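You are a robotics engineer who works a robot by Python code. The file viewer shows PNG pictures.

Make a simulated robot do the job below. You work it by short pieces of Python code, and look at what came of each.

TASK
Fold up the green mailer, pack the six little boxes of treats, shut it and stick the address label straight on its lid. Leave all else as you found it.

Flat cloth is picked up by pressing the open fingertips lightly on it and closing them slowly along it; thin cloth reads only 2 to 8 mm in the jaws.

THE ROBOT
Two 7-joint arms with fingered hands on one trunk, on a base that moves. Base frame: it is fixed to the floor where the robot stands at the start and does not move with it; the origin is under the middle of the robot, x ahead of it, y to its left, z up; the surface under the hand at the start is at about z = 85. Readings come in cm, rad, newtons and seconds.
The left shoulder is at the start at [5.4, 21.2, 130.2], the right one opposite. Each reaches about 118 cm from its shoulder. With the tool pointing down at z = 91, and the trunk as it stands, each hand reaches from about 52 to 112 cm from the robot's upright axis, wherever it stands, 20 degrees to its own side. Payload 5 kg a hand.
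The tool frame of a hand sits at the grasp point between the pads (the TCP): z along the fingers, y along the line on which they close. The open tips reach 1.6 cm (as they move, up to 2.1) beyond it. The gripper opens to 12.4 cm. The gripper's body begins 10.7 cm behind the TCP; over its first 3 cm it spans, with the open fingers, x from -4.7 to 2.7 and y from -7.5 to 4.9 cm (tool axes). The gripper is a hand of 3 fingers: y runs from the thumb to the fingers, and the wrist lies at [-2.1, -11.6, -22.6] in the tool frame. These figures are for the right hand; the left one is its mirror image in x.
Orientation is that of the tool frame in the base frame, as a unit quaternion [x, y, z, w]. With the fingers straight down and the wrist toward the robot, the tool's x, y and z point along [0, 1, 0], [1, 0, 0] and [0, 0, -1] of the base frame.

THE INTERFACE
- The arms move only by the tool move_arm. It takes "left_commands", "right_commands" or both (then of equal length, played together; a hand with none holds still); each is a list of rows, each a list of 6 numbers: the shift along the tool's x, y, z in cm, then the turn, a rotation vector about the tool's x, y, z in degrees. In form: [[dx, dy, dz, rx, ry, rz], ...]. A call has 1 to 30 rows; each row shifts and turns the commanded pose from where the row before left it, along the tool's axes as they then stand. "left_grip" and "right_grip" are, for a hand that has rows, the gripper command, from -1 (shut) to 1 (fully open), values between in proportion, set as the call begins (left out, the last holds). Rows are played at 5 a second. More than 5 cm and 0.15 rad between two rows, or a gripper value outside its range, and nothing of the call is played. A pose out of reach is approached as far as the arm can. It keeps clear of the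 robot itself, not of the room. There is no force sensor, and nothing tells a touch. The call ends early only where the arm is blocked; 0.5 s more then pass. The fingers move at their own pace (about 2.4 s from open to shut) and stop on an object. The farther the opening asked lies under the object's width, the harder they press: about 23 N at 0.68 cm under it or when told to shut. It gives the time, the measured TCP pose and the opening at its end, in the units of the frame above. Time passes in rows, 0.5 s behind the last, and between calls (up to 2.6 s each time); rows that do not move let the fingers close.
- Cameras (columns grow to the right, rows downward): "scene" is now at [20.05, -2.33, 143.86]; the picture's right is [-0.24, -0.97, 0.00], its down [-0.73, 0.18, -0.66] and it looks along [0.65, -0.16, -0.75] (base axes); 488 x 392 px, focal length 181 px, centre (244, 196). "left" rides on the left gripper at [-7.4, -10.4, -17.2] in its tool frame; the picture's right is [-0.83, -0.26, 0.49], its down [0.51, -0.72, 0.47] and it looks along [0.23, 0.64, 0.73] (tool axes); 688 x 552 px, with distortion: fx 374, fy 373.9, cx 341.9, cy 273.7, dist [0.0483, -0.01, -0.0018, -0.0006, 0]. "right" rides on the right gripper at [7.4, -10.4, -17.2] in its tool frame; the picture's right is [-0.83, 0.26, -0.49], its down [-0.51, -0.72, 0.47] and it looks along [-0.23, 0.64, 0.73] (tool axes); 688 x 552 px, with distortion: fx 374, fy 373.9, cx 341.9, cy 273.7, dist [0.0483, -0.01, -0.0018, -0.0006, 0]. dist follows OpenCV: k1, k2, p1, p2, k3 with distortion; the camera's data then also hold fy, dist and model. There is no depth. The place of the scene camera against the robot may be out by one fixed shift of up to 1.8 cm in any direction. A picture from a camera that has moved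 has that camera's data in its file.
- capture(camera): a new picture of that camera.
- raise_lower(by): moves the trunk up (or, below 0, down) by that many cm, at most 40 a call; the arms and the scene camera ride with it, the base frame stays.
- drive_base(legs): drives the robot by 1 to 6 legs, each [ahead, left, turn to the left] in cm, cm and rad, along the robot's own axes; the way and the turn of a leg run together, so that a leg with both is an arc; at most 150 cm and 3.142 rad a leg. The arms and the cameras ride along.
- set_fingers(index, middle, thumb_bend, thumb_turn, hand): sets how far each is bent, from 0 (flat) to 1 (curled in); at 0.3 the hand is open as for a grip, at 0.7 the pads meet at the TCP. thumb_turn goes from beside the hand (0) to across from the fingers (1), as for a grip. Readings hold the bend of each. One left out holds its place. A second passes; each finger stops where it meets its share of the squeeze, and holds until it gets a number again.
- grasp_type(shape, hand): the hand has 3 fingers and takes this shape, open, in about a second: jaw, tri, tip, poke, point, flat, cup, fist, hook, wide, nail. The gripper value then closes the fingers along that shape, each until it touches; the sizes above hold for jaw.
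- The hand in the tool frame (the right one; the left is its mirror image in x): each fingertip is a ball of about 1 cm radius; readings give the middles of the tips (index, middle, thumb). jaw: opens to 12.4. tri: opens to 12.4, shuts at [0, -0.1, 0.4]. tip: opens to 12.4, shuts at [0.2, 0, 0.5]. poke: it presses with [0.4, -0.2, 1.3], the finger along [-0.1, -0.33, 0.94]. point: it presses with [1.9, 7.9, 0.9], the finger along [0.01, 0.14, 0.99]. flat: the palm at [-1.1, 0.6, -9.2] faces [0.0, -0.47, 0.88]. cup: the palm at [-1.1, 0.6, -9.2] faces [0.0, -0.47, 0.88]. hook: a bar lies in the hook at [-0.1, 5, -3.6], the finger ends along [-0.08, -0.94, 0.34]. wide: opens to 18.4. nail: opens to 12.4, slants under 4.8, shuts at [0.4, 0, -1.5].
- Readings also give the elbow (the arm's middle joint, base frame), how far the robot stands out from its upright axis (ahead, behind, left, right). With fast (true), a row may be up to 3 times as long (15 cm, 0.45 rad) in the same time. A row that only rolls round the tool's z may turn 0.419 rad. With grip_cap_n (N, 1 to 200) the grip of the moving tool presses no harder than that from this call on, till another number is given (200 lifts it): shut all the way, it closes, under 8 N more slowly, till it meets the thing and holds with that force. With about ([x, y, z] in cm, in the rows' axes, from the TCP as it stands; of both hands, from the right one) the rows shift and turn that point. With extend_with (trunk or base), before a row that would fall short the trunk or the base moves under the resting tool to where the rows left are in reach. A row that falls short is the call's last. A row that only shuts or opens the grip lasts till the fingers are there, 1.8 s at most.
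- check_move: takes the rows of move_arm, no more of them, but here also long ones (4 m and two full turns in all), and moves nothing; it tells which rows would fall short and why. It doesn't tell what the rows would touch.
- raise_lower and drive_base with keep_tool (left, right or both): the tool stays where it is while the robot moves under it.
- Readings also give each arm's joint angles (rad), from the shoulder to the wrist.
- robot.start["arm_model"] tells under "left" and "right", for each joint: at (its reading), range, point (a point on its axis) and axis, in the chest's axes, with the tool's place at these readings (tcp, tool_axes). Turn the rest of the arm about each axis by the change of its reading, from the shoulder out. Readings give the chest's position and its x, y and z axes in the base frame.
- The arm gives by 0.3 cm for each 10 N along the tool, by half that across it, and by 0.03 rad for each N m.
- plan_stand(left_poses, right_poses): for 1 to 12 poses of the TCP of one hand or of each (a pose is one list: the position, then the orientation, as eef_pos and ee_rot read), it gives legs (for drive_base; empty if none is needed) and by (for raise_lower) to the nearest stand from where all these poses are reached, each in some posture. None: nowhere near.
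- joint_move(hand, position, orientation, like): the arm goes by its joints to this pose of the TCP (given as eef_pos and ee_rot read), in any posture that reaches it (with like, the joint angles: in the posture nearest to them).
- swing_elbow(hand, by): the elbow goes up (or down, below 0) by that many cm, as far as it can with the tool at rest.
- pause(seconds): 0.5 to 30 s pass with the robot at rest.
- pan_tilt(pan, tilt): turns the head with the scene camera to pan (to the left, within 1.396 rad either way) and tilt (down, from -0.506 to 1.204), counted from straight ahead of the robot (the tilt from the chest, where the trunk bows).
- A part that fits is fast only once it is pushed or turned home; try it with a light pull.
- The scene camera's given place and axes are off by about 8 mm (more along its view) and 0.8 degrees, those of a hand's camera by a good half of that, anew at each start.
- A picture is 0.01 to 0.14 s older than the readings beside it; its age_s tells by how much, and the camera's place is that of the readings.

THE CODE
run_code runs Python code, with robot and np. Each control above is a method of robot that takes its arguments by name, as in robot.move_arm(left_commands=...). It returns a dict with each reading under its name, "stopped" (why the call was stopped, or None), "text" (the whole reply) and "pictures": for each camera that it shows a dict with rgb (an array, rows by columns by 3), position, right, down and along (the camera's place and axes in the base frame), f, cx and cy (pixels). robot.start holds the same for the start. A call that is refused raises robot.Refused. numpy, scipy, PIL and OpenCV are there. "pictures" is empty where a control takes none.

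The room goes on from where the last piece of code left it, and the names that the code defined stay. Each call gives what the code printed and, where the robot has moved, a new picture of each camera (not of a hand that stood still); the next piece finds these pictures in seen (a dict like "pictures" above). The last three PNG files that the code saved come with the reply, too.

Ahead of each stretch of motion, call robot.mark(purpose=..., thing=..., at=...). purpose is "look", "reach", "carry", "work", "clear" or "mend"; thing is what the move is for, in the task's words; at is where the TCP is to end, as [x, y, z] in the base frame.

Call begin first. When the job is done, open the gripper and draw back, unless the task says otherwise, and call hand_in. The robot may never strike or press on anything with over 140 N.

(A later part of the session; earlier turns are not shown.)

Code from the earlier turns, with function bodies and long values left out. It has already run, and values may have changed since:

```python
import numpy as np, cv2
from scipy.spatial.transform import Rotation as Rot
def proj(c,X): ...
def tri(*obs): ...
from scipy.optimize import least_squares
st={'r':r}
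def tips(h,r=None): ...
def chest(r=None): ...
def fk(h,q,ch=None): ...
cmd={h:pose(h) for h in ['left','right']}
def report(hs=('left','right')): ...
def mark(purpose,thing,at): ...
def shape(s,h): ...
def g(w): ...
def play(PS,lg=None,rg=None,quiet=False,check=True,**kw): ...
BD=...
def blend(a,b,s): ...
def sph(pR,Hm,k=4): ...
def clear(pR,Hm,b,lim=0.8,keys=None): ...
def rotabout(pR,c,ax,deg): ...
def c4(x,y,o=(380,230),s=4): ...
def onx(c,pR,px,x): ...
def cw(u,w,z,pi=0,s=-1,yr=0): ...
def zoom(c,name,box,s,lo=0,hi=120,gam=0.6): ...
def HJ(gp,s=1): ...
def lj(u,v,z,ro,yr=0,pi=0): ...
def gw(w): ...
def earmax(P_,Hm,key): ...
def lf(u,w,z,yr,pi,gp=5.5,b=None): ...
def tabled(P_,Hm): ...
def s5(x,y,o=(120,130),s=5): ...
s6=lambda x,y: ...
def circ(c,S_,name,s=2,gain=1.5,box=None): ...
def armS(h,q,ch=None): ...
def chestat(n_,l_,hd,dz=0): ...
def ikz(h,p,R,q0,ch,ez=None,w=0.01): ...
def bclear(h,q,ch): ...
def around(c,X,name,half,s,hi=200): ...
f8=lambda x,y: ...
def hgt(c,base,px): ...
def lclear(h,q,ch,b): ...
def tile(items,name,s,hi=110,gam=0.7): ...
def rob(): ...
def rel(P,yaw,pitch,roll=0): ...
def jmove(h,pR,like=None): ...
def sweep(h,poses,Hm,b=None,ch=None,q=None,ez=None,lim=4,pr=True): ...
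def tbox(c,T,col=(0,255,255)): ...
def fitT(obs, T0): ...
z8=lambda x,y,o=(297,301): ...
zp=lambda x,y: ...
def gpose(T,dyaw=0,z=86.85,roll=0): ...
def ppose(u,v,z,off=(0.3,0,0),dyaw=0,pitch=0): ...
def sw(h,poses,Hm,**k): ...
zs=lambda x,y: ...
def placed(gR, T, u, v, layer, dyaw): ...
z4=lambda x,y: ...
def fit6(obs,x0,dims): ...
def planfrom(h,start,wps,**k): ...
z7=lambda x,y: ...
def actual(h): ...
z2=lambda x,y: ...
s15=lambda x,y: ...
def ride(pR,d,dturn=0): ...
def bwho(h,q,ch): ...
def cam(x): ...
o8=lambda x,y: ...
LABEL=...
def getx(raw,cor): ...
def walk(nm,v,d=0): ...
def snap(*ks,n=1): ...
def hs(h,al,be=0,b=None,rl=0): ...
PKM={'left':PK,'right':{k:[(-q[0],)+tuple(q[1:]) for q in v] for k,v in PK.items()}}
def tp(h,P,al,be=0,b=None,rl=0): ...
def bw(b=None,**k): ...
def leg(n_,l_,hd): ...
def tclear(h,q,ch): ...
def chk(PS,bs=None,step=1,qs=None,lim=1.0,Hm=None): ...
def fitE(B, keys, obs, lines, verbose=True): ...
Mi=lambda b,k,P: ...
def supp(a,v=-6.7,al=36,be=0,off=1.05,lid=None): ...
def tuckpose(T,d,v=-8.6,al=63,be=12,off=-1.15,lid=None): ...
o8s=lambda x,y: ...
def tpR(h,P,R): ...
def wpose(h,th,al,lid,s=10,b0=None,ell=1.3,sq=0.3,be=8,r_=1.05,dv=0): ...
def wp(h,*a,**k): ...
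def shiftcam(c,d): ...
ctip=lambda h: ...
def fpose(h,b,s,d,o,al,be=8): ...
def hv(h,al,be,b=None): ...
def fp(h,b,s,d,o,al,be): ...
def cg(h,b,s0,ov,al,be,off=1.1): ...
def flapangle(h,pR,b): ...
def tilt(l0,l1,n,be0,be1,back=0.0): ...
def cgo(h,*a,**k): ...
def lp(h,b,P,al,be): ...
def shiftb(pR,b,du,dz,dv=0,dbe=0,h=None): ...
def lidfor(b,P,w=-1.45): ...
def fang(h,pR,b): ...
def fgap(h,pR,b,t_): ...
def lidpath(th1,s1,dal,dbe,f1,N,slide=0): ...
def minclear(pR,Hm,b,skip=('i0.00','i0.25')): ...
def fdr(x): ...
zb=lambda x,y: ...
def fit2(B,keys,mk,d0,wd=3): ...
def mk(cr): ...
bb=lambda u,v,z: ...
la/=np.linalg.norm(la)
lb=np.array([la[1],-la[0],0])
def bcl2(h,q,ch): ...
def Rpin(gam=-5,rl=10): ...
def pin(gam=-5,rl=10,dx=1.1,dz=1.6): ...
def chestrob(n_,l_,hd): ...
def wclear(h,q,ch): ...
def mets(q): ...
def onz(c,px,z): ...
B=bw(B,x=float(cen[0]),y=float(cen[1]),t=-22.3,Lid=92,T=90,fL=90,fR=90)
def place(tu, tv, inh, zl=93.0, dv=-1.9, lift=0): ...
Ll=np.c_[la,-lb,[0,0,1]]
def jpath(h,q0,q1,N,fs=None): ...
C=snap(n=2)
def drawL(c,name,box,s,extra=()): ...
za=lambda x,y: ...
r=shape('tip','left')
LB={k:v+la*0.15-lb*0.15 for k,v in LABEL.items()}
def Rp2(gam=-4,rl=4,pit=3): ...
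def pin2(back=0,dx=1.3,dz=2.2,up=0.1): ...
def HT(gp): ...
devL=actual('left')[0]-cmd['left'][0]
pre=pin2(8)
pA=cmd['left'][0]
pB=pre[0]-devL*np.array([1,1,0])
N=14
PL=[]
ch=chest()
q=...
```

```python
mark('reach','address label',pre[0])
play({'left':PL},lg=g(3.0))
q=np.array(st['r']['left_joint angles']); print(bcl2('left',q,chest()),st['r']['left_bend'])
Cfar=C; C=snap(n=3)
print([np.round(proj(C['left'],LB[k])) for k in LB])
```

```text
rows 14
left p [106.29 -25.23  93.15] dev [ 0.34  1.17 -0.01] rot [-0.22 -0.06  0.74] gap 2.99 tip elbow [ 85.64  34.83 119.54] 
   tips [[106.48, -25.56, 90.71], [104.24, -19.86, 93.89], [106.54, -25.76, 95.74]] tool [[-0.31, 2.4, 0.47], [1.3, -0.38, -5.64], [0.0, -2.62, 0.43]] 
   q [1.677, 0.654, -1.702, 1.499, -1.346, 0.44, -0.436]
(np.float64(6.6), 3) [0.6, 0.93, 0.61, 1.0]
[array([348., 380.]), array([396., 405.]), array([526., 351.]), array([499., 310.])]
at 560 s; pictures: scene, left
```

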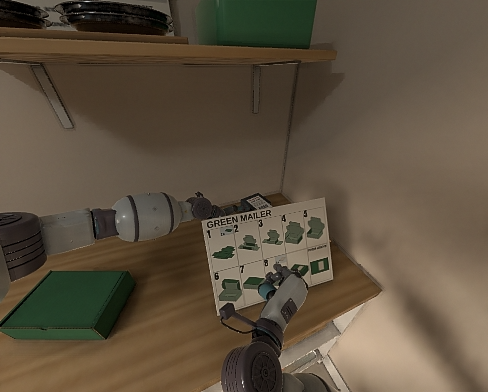

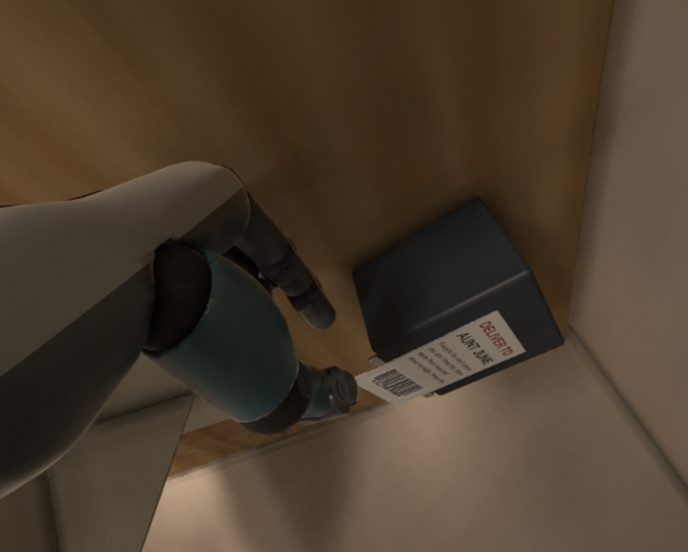

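```python
zoom(C['left'],'a.png',(300,280,570,430),5,0,150,0.55); zoom(C['left'],'b.png',(335,335,455,425),11,0,150,0.55)
```

```text
at 560 s; pictures: a.png, b.png
```

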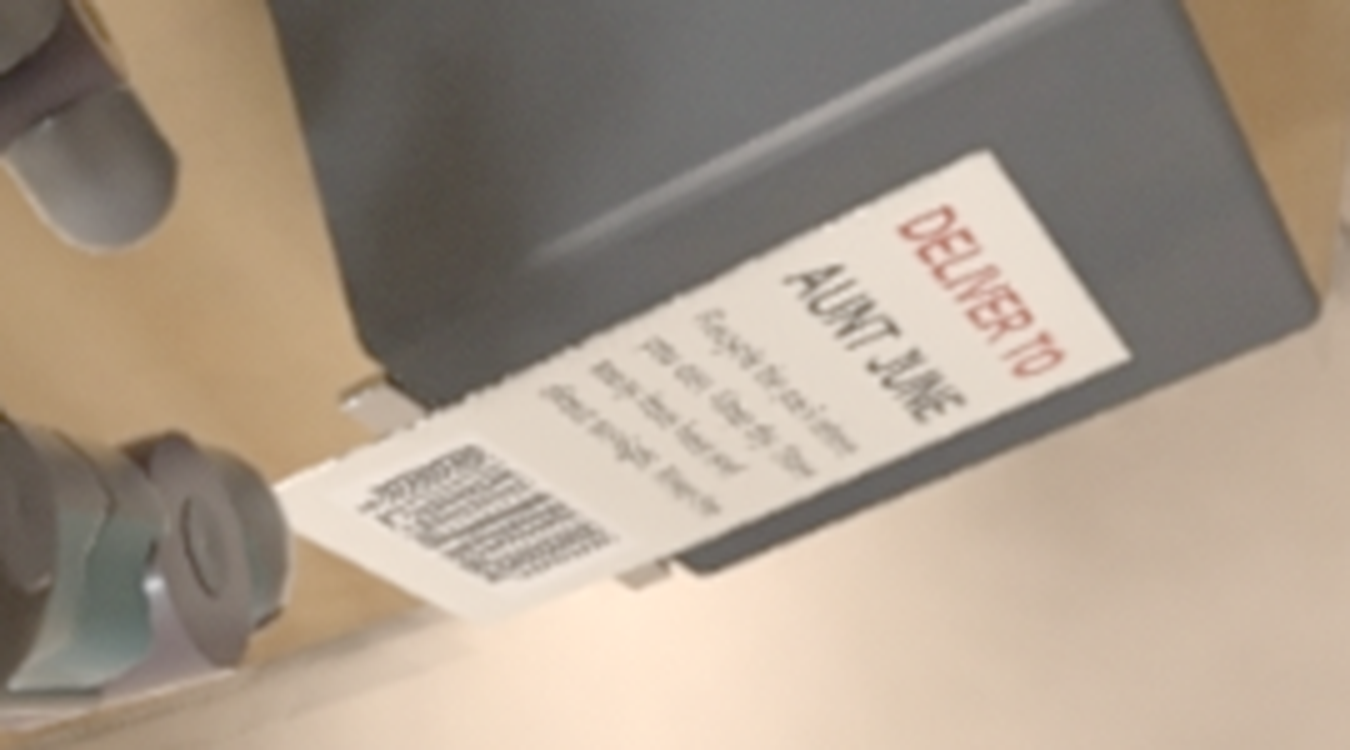

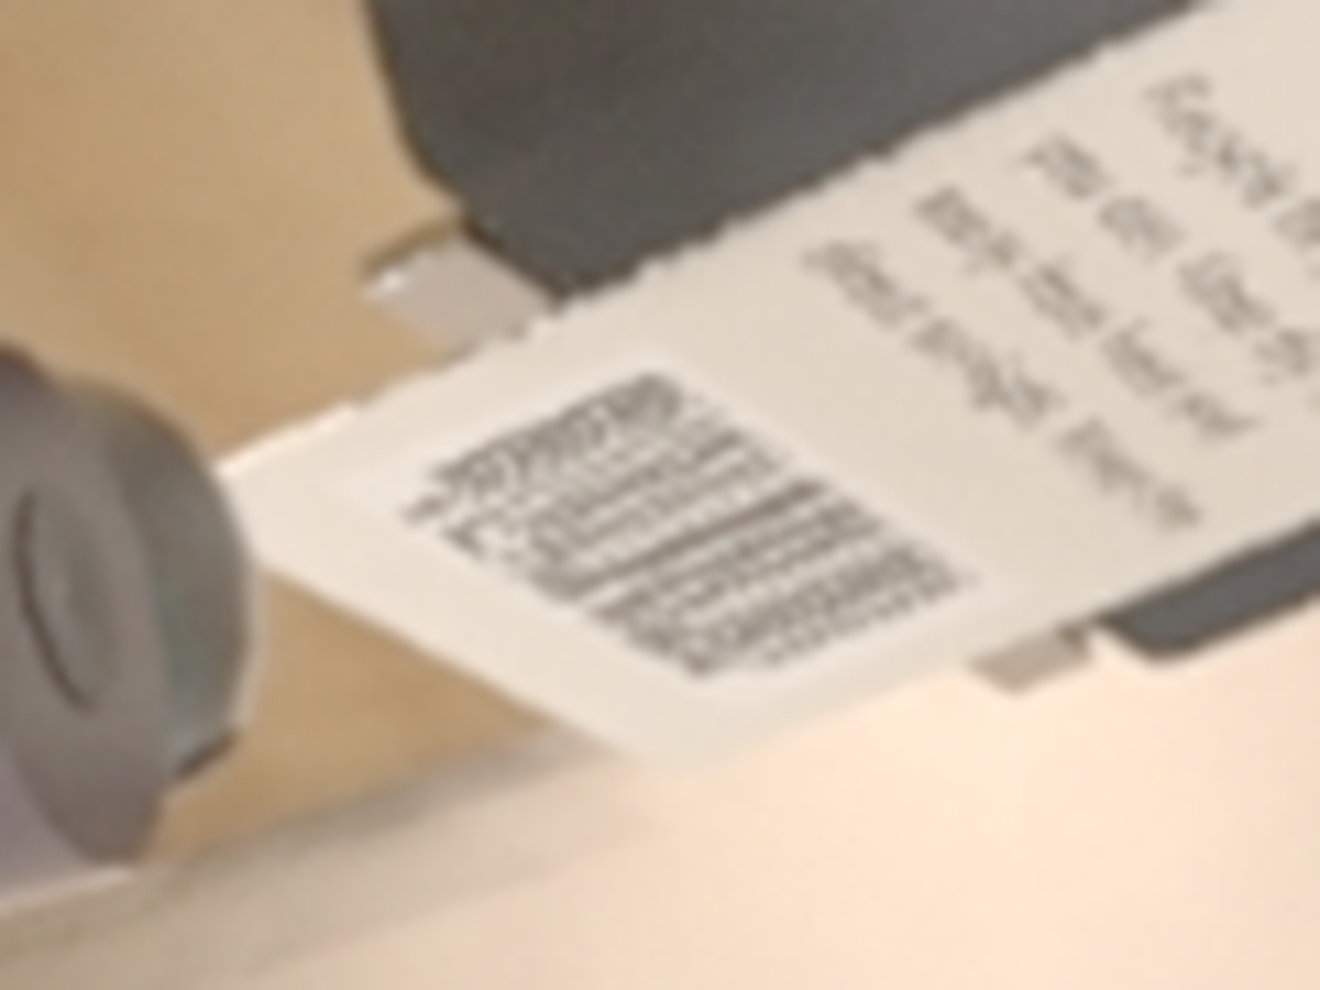

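```python
za=lambda x,y:s5(x,y,(410,255),9); zn=lambda x,y:s5(x,y,(300,280),5); zb=lambda x,y:s5(x,y,(335,335),11)
pts={'BL':(za(843,622),zn(988,149)),'BR':(za(976,797),zn(1133,356)),'plateL':(za(220,805),zb(366,292)),'plateR':(za(447,981),zb(1015,692)),'FL':(za(108,882),zb(140,503)),'FR':(za(290,1012),zb(660,778))}
Q={}
for k,(a,b) in pts.items():
    X,e=tri((Cfar['left'],*a),(C['left'],*b)); P=onz(C['left'],b,92.63); Q[k]=P; print(k,X.round(2),np.round(e,2),'on z',P.round(2),np.round([(P-LB['FL'])@la,(P-LB['FL'])@lb],2))
for k,px in (('botF',(352,270)),('botB',(479,196))):
    P=onz(C['left'],px,85.05); print(k,np.round([(P-LB['FL'])@la,(P-LB['FL'])@lb],2))
print([np.round(proj(C['left'],np.array(t_)),1) for t_ in tips('left')])
for a,b in (('FL','BL'),('FR','BR'),('BR','BL')): d=Q[b]-Q[a]; print(np.linalg.norm(d).round(2),np.degrees(np.arctan2(d[1],d[0])).round(1))
```

```text
BL [116.6  -30.04  92.24] [0.01 0.01] on z [116.46 -29.32  92.63] [11.45 -0.16]
BR [118.13 -36.76  92.71] [0. 0.] on z [118.16 -36.95  92.63] [11.59  7.66]
plateL [107.35 -30.41  92.38] [0.03 0.03] on z [107.43 -29.99  92.63] [ 2.47 -1.32]
plateR [109.42 -41.66  91.86] [0.06 0.06] on z [109.58 -39.75  92.63] [2.62 8.67]
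FL [105.3  -31.47  92.68] [0.04 0.04] on z [105.23 -31.66  92.63] [-0.02 -0.12]
FR [106.89 -38.47  92.84] [0.03 0.03] on z [106.78 -39.11  92.63] [-0.    7.49]
botF [ 3.36 -1.94]
botB [14.16 -1.92]
[array([325.1, 312. ]), array([244.6, 323.6]), array([341.1, 386.4])]
11.47 11.8
11.59 10.7
7.82 102.6
at 560 s; pictures: none, as the robot has not moved
```

```python
tp_=np.array(tips('left')); mid=(tp_[0]+tp_[2])/2
tgt=LB['FL']+la*1.2+lb*2.1; tgt[2]=92.65; d=tgt-mid; print(d.round(2))
p,R=cmd['left']; dn=d-lb*(d@lb)
PL=[(p+lb*(d@lb)*f+dn*min(1,f*1.6),R) for f in (0.14,0.34,0.55,0.74,0.89,1.0)]
mark('reach','address label',PL[-1][0])
play({'left':PL})
q=np.array(st['r']['left_joint angles']); print(bcl2('left',q,chest()))
for t_ in tips('left'): print(np.round([(t_-LB['FL'])@la,(t_-LB['FL'])@lb,t_[2]],2))
C=snap(n=3); zoom(C['left'],'a.png',(250,240,570,430),4,0,150,0.55)
```

```text
[ 0.36 -7.93 -0.58]
rows 6
left p [106.78 -33.23  92.55] dev [ 0.47  1.1  -0.03] rot [-0.24  0.01  0.83] gap 2.99 tip elbow [ 86.39  27.52 118.44] 
   tips [[106.96, -33.56, 90.11], [104.72, -27.86, 93.29], [107.04, -33.75, 95.14]] tool [[-0.31, 2.4, 0.47], [1.3, -0.38, -5.64], [0.0, -2.62, 0.43]] 
   q [1.674, 0.494, -1.691, 1.351, -1.361, 0.449, -0.403]
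(np.float64(2.6), 4)
[ 1.3   2.09 90.11]
[ 0.24 -3.95 93.29]
[ 1.33  2.29 95.14]
at 562 s; pictures: scene, left, a.png
```

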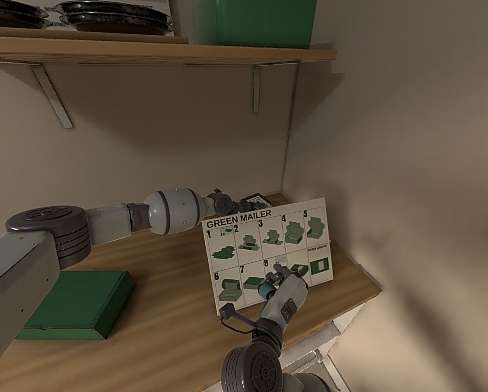

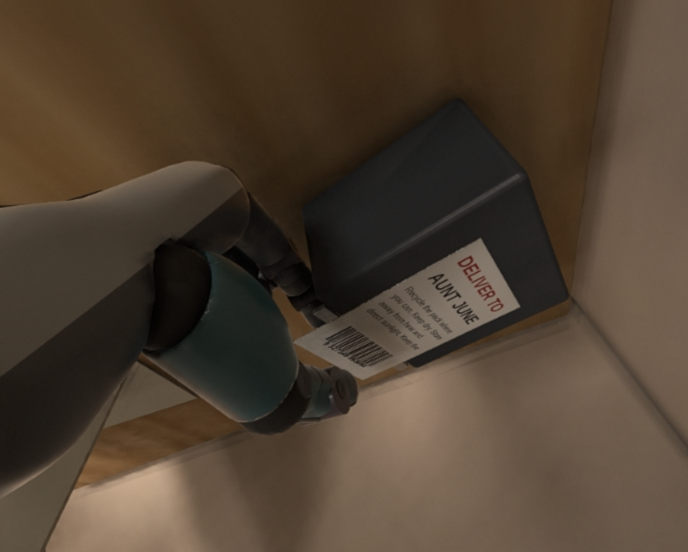

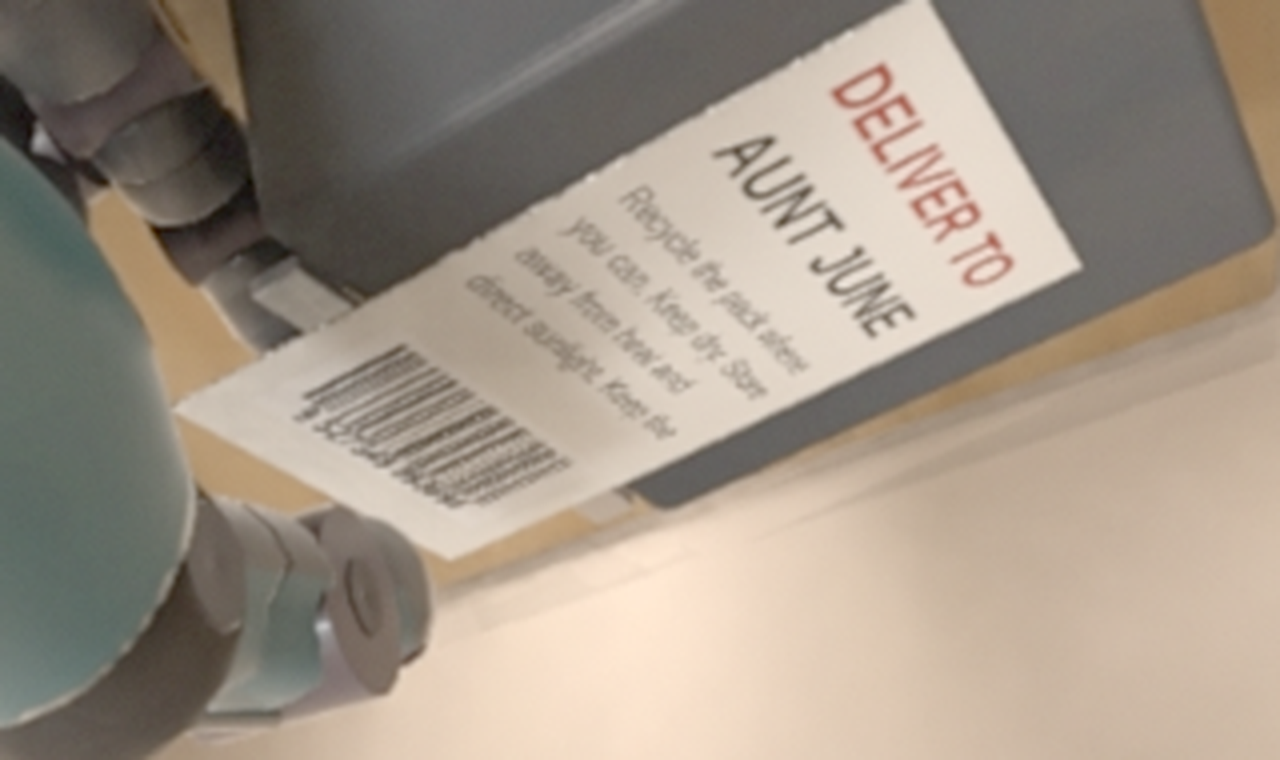

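```python
zc=lambda x,y:s5(x,y,(250,240),4)
px={'FL':zc(173,408),'FR':zc(451,561),'BR':zc(1083,267),'BL':(481.2,237.8)}
def labfit(c,px,p0,Rl0,Ls=(11.55,7.65),free=6):
    loc={'FL':(0,0,0),'FR':(0,-Ls[1],0),'BR':(Ls[0],-Ls[1],0),'BL':(Ls[0],0,0)}
    def f(x):
        R=Rot.from_rotvec(x[3:]).as_matrix()@Rl0
        return np.r_[np.ravel([proj(c,p0+x[:3]+R@loc[k])-np.array(px[k]) for k in px]),0.01*x[:3],(0.01 if free==6 else 300)*x[3:5]]
    s=least_squares(f,np.zeros(6)); R=Rot.from_rotvec(s.x[3:]).as_matrix()@Rl0; return p0+s.x[:3],R,s.fun[:2*len(px)].round(1)
for fr in (6,4):
    p0,Rl,res=labfit(C['left'],px,LB['FL'],Ll,free=fr); print(p0.round(2),Rot.from_matrix(Rl).as_euler('ZYX',degrees=True).round(1),res,[(Rl.T@(np.array(t_)-p0)).round(2) for t_ in tips('left')])
```

```text
[105.17 -31.91  92.25] [12.3 -0.4 -0.3] [ 0.  -0.  -0.   0.1  0.  -0.1 -0.   0.1] [array([ 1.39, -1.98, -2.16]), array([0.44, 4.05, 1.06]), array([ 1.46, -2.21,  2.87])]
[105.18 -31.9   92.3 ] [12.1 -0.1 -0. ] [ 0.2  0.5 -0.2  0.2 -0.5 -0.5  0.3 -0.1] [array([ 1.4 , -1.99, -2.19]), array([0.4 , 4.05, 1.  ]), array([ 1.43, -2.2 ,  2.84])]
at 562 s; pictures: none, as the robot has not moved
```

```python
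mark('work','address label',cmd['left'][0])
play({'left':[cmd['left']]*3},lg=-1,grip_cap_n=200)
print(st['r']['left_bend'])
C=snap(n=3); zoom(C['left'],'a.png',(250,220,570,430),4,0,150,0.55)
```

```text
rows 3
left p [106.89 -33.38  92.49] dev [ 0.58  0.95 -0.09] rot [-0.24  0.01  0.83] gap 0.0 tip elbow [ 86.56  27.28 118.5 ] 
   tips [[107.34, -33.71, 91.6], [104.74, -27.27, 93.28], [106.96, -33.76, 93.16]] tool [[-0.46, 0.84, 0.43], [1.29, -0.39, -6.39], [0.03, -0.69, 0.35]] 
   q [1.674, 0.492, -1.691, 1.351, -1.361, 0.449, -0.403]
[0.7, 0.97, 0.71, 1.0]
at 564 s; pictures: scene, left, a.png
```

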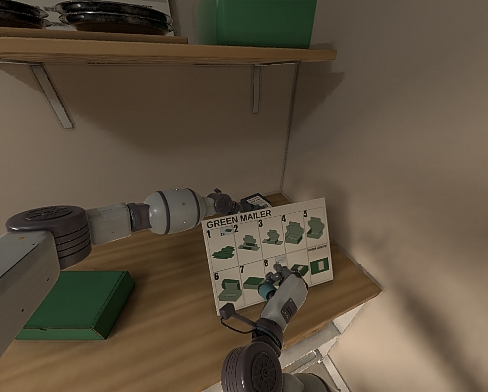

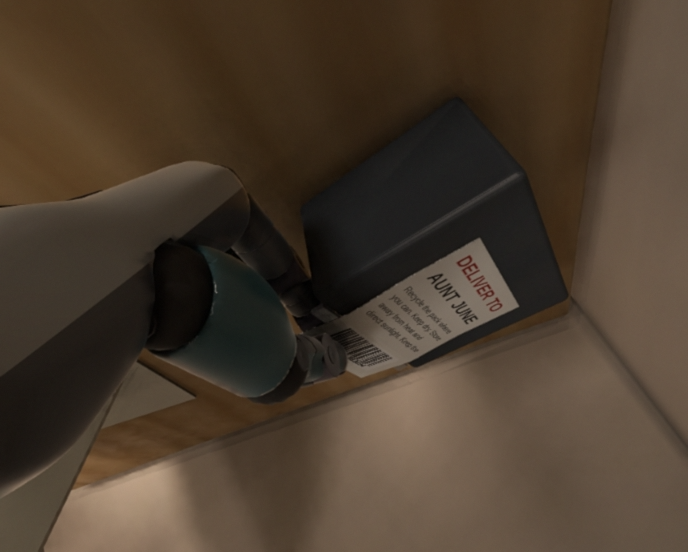

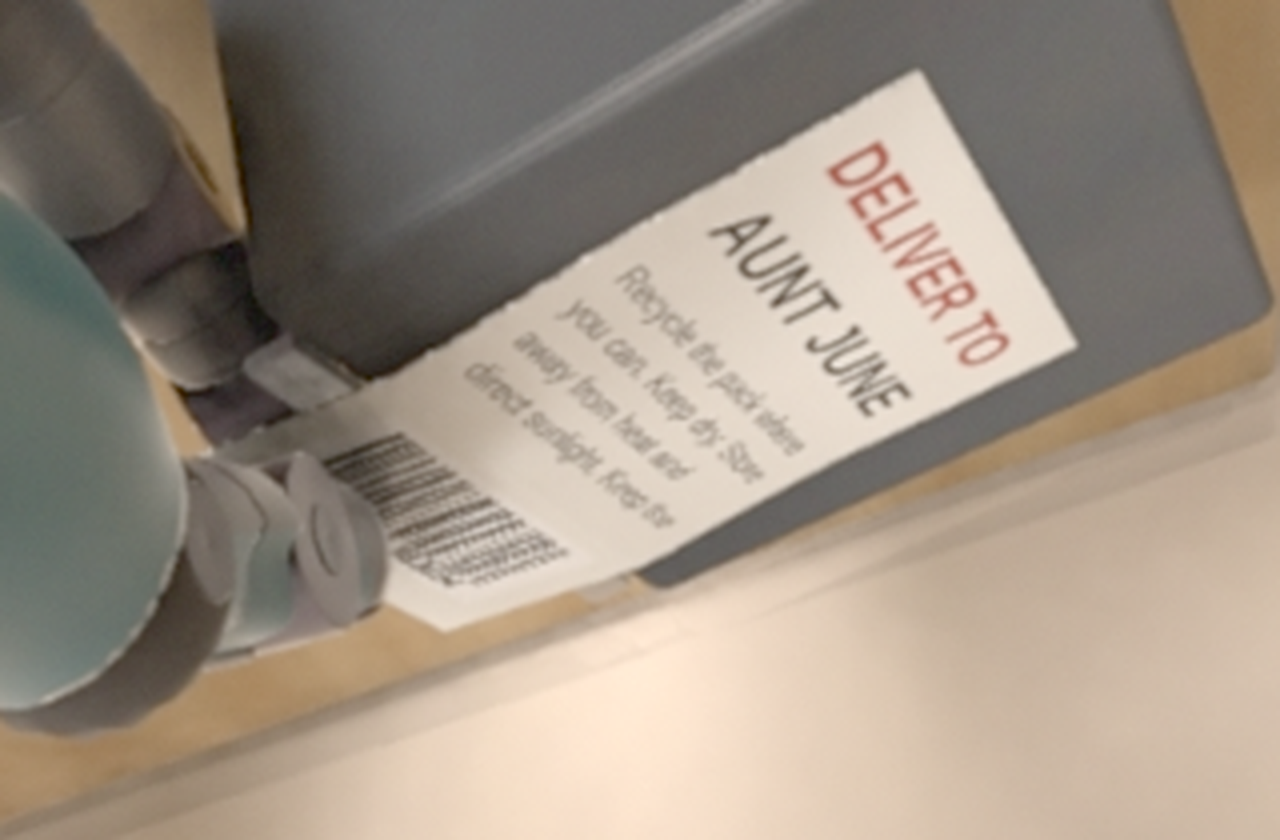

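```python
def boxd(x,lo,hi): return np.linalg.norm(np.maximum(np.maximum(np.array(lo)-x,x-np.array(hi)),0))
def dclear(pR,H):
    o=[]
    for nm,x,r_ in sph(pR,H):
        y=np.array([(x-LB['FL'])@la,(x-LB['FL'])@lb,x[2]])
        o.append((round(min(boxd(y,(2.45,-1.3,92.2),(3.4,8.7,92.5)),boxd(y,(3.36,-1.95,85),(14.2,9.6,92.5)))-r_,2),nm))
    return min(o)
H0=HT(0); H0['i'][0]=(-0.46,0.84,0.43,0.85); H0['i'][1]=(-0.48,2.1,-0.9,1.05); H0['i'][2]=(-0.5,4.1,-3.3,1.15)
A0=actual('left'); PIN=np.array([-0.22,0.08,0.4]); c_=A0[0]+A0[1]@PIN; print(dclear(A0,H0))
PL=[]; q=np.array(st['r']['left_joint angles']); ch=chest()
for h_ in (0.3,0.7,1.2,1.8,2.5,3.2,3.9,4.6,5.3,6.0,6.7,7.4,8.1,8.8,9.5,10.2):
    rl_=46*min(1,h_/6.0)**0.8; bk=0.4*min(h_,7.5)*min(1,0.45+h_/8)
    T_=rotabout(A0,c_,lb,-rl_); T_=(T_[0]+la*bk+[0,0,h_],T_[1]); cc=cmd['left'][0]+cmd['left'][1]@PIN
    P_=rotabout(cmd['left'],cc,lb,-rl_); PL.append((P_[0]+la*bk+[0,0,h_],P_[1]))
    q,e=ikz('left',*T_,q,ch); print(h_,round(rl_),round(bk,1),dclear(T_,H0),bcl2('left',q,ch),q[4:].round(1),T_[1][:,0].round(2))
```

```text
(np.float64(0.3), 'i0.00')
0.3 4 0.1 (np.float64(0.12), 'i0.00') (np.float64(3.3), 4) [-1.3  0.5 -0.5] [-0.98 -0.13  0.14]
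0.7 8 0.2 (np.float64(-0.05), 'i0.00') (np.float64(3.9), 4) [-1.2  0.6 -0.5] [-0.97 -0.13  0.21]
1.2 13 0.3 (np.float64(-0.14), 'i0.00') (np.float64(4.5), 4) [-1.1  0.6 -0.6] [-0.95 -0.12  0.29]
1.8 18 0.5 (np.float64(-0.2), 'i0.50') (np.float64(5.1), 4) [-1.   0.7 -0.6] [-0.92 -0.12  0.37]
2.5 23 0.8 (np.float64(-0.2), 'i1.00') (np.float64(5.9), 4) [-1.   0.8 -0.6] [-0.89 -0.11  0.45]
3.2 28 1.1 (np.float64(-0.03), 'i1.25') (np.float64(6.6), 4) [-0.9  0.8 -0.6] [-0.84 -0.1   0.53]
3.9 33 1.5 (np.float64(0.15), 'i1.75') (np.float64(7.3), 4) [-0.9  0.9 -0.6] [-0.8  -0.09  0.59]
4.6 37 1.8 (np.float64(0.51), 'i2.00') (np.float64(7.9), 4) [-0.8  0.9 -0.6] [-0.75 -0.08  0.66]
5.3 42 2.1 (np.float64(1.15), 'i2.00') (np.float64(8.2), 5) [-0.8  1.  -0.5] [-0.7  -0.07  0.71]
6.0 46 2.4 (np.float64(1.9), 'i2.00') (np.float64(8.5), 5) [-0.7  1.  -0.5] [-0.64 -0.06  0.76]
6.7 46 2.7 (np.float64(2.48), 'i2.00') (np.float64(8.7), 5) [-0.7  1.1 -0.5] [-0.64 -0.06  0.76]
7.4 46 3.0 (np.float64(3.11), 'i2.00') (np.float64(8.8), 5) [-0.7  1.1 -0.5] [-0.64 -0.06  0.76]
8.1 46 3.0 (np.float64(3.8), 'i2.00') (np.float64(8.9), 5) [-0.7  1.1 -0.5] [-0.64 -0.06  0.76]
8.8 46 3.0 (np.float64(4.49), 'i2.00') (np.float64(9.1), 5) [-0.7  1.1 -0.5] [-0.64 -0.06  0.76]
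9.5 46 3.0 (np.float64(5.19), 'i2.00') (np.float64(9.2), 5) [-0.7  1.1 -0.5] [-0.64 -0.06  0.76]
10.2 46 3.0 (np.float64(5.87), 'i2.25') (np.float64(9.3), 5) [-0.7  1.1 -0.5] [-0.64 -0.06  0.76]
at 564 s; pictures: none, as the robot has not moved
```

```python
PL=[]; q=np.array(st['r']['left_joint angles'])
for h_,rl_,bk in ((0.1,6,0),(0.3,13,0),(0.55,20,0.03),(0.9,27,0.1),(1.35,33,0.22),(1.9,38,0.42),(2.5,42,0.68),(3.2,45,1.0),(3.9,47,1.35),(4.6,48,1.7),(5.3,48,2.05),(6.0,48,2.4),(6.7,48,2.7),(7.4,48,3.0),(8.2,48,3.2),(9.0,48,3.3),(9.8,48,3.3)):
    T_=rotabout(A0,c_,lb,-rl_); T_=(T_[0]+la*bk+[0,0,h_],T_[1]); cc=cmd['left'][0]+cmd['left'][1]@PIN
    P_=rotabout(cmd['left'],cc,lb,-rl_); PL.append((P_[0]+la*bk+[0,0,h_],P_[1]))
    q,e=ikz('left',*T_,q,ch); print(h_,round(rl_),round(bk,1),dclear(T_,H0),bcl2('left',q,ch),'tb %.1f'%tclear('left',q,ch),fk('left',q,ch)[2][3].round(0))
```

```text
0.1 6 0 (np.float64(0.3), 'i0.00') (np.float64(3.6), 4) tb -1.4 [ 86.  27. 116.]
0.3 13 0 (np.float64(0.28), 'i0.00') (np.float64(4.4), 4) tb -1.0 [ 86.  27. 115.]
0.55 20 0.0 (np.float64(0.25), 'i0.00') (np.float64(5.3), 4) tb -0.4 [ 85.  26. 114.]
0.9 27 0.1 (np.float64(0.25), 'i0.00') (np.float64(6.1), 4) tb 0.3 [ 85.  26. 113.]
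1.35 33 0.2 (np.float64(0.24), 'i0.00') (np.float64(6.8), 4) tb 1.1 [ 85.  25. 113.]
1.9 38 0.4 (np.float64(0.35), 'i0.25') (np.float64(7.4), 4) tb 2.0 [ 85.  25. 112.]
2.5 42 0.7 (np.float64(0.51), 'i0.75') (np.float64(7.7), 5) tb 3.0 [ 85.  24. 112.]
3.2 45 1.0 (np.float64(0.77), 'i1.00') (np.float64(7.9), 5) tb 3.9 [ 85.  24. 112.]
3.9 47 1.4 (np.float64(1.04), 'i1.50') (np.float64(8.1), 5) tb 4.8 [ 85.  23. 113.]
4.6 48 1.7 (np.float64(1.32), 'i1.75') (np.float64(8.3), 5) tb 5.6 [ 85.  23. 113.]
5.3 48 2.0 (np.float64(1.59), 'i2.00') (np.float64(8.4), 5) tb 6.3 [ 85.  23. 113.]
6.0 48 2.4 (np.float64(2.03), 'i2.00') (np.float64(8.6), 5) tb 7.0 [ 85.  23. 114.]
6.7 48 2.7 (np.float64(2.59), 'i2.00') (np.float64(8.7), 5) tb 7.7 [ 85.  23. 114.]
7.4 48 3.0 (np.float64(3.21), 'i2.00') (np.float64(8.9), 5) tb 8.4 [ 85.  23. 114.]
8.2 48 3.2 (np.float64(3.98), 'i2.00') (np.float64(9.1), 5) tb 9.2 [ 85.  23. 115.]
9.0 48 3.3 (np.float64(4.76), 'i2.25') (np.float64(9.2), 5) tb 10.0 [ 86.  23. 115.]
9.8 48 3.3 (np.float64(5.53), 'i2.25') (np.float64(9.4), 5) tb 10.8 [ 86.  23. 115.]
at 564 s; pictures: none, as the robot has not moved
```

```python
mark('work','address label',PL[-1][0])
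play({'left':PL[:10]})
C=snap(n=3); zoom(C['left'],'a.png',(200,120,688,480),2.6,0,150,0.55)
```

```text
rows 10
left p [108.5  -32.86  97.14] dev [ 0.39  1.1  -0.14] rot [ 0.18 -0.31  0.85] gap 0.0 tip elbow [ 84.37  23.9  112.98] 
   tips [[108.19, -33.35, 96.26], [107.1, -25.87, 98.22], [109.07, -33.13, 97.6]] tool [[-0.46, 0.84, 0.43], [1.25, -0.36, -7.09], [0.03, -0.69, 0.35]] 
   q [1.522, 0.401, -1.312, 0.99, -0.717, 1.025, -0.51]
at 566 s; pictures: scene, left, a.png
```

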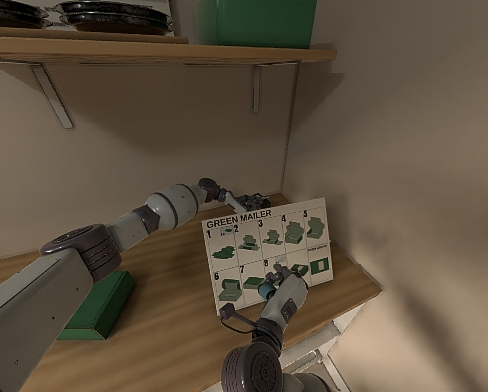

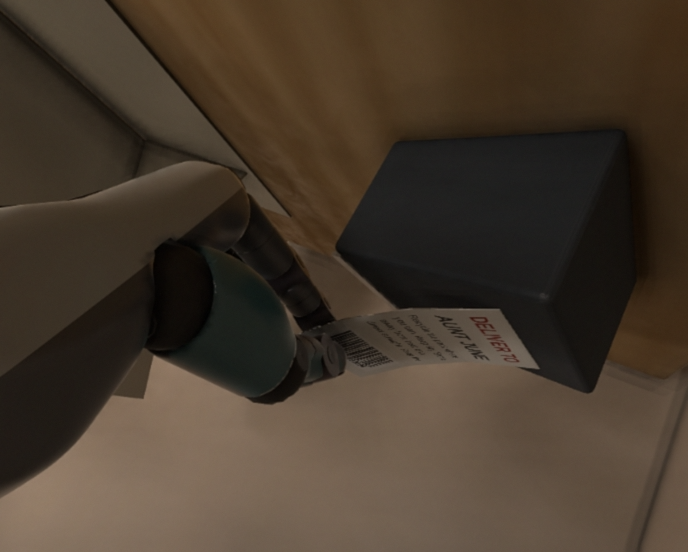

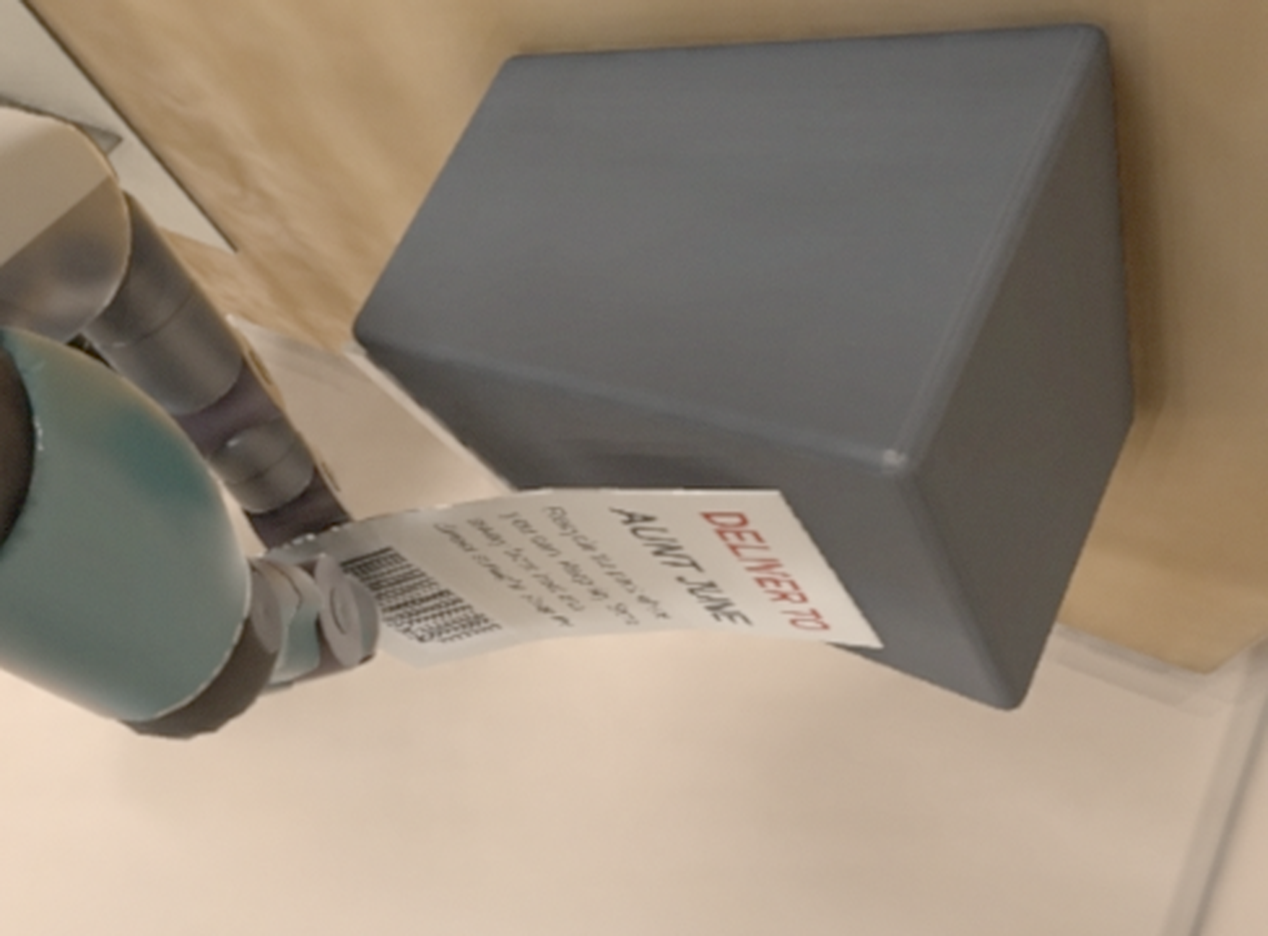

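```python
Cpeel=C
play({'left':PL[10:]})
C=snap(n=3); zoom(C['left'],'a.png',(200,120,688,480),2.6,0,150,0.55); zoom(C['scene'],'b.png',(170,150,320,260),8,0,200,0.7)
```

```text
rows 7
left p [110.06 -32.48 102.45] dev [ 0.38  1.16 -0.03] rot [ 0.18 -0.31  0.85] gap 0.0 tip elbow [ 85.75  23.81 115.76] 
   tips [[109.95, -33.01, 101.86], [108.66, -25.49, 103.53], [110.62, -32.75, 102.91]] tool [[-0.36, 0.51, 0.5], [1.25, -0.36, -7.09], [0.03, -0.69, 0.35]] 
   q [1.587, 0.414, -1.318, 0.995, -0.702, 1.051, -0.459]
at 568 s; pictures: scene, left, a.png, b.png
```

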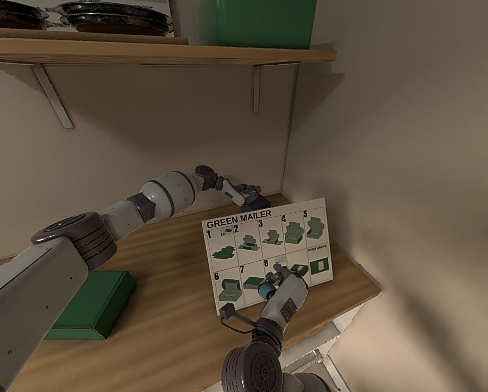

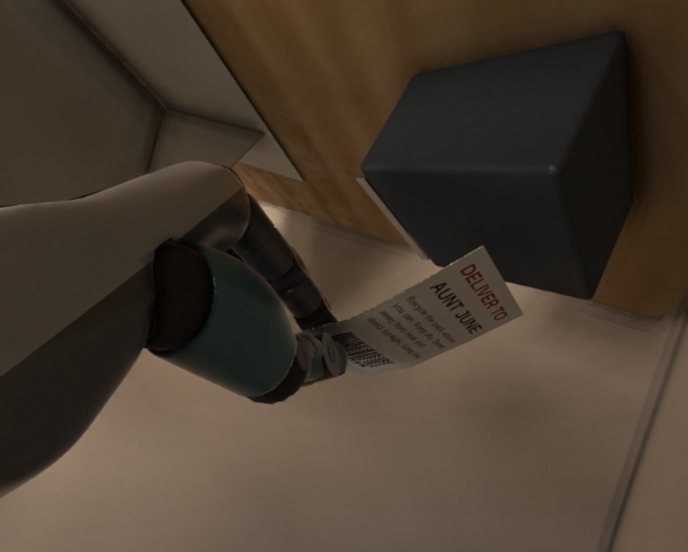

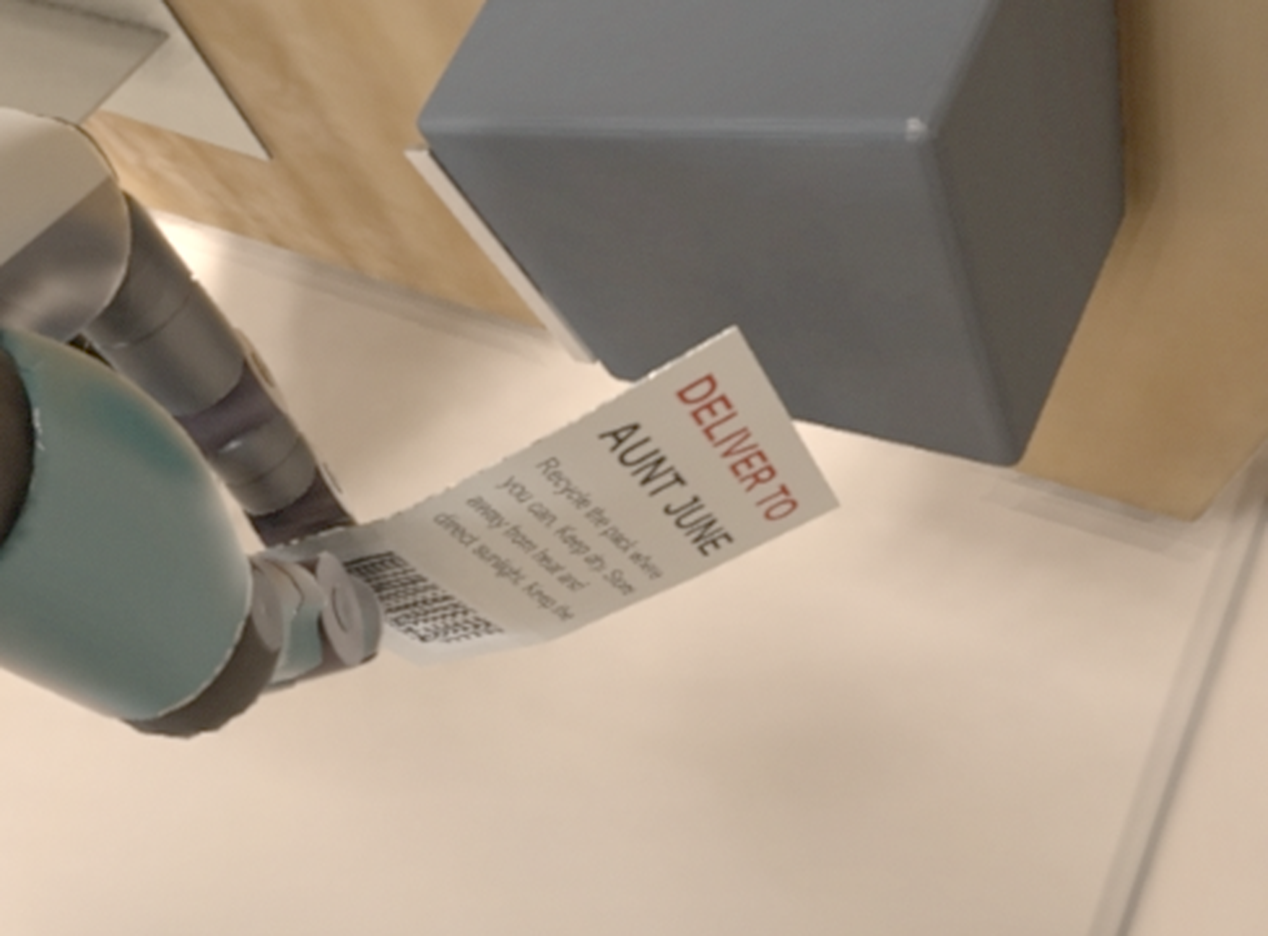

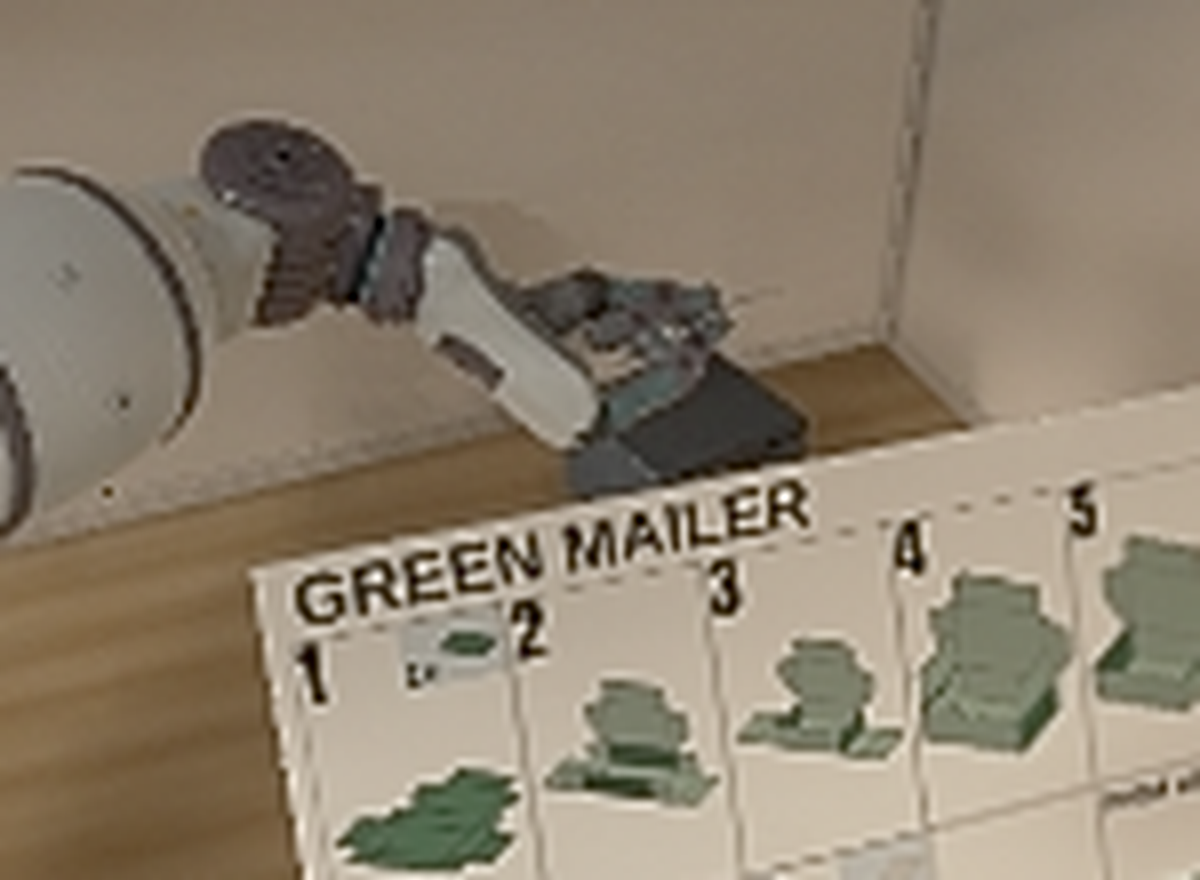

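```python
zoom(C['left'],'a.png',(290,235,535,385),5.5,10,130,0.7); zoom(Cpeel['left'],'b.png',(290,285,550,395),5,10,130,0.7)
```

```text
at 568 s; pictures: a.png, b.png
```

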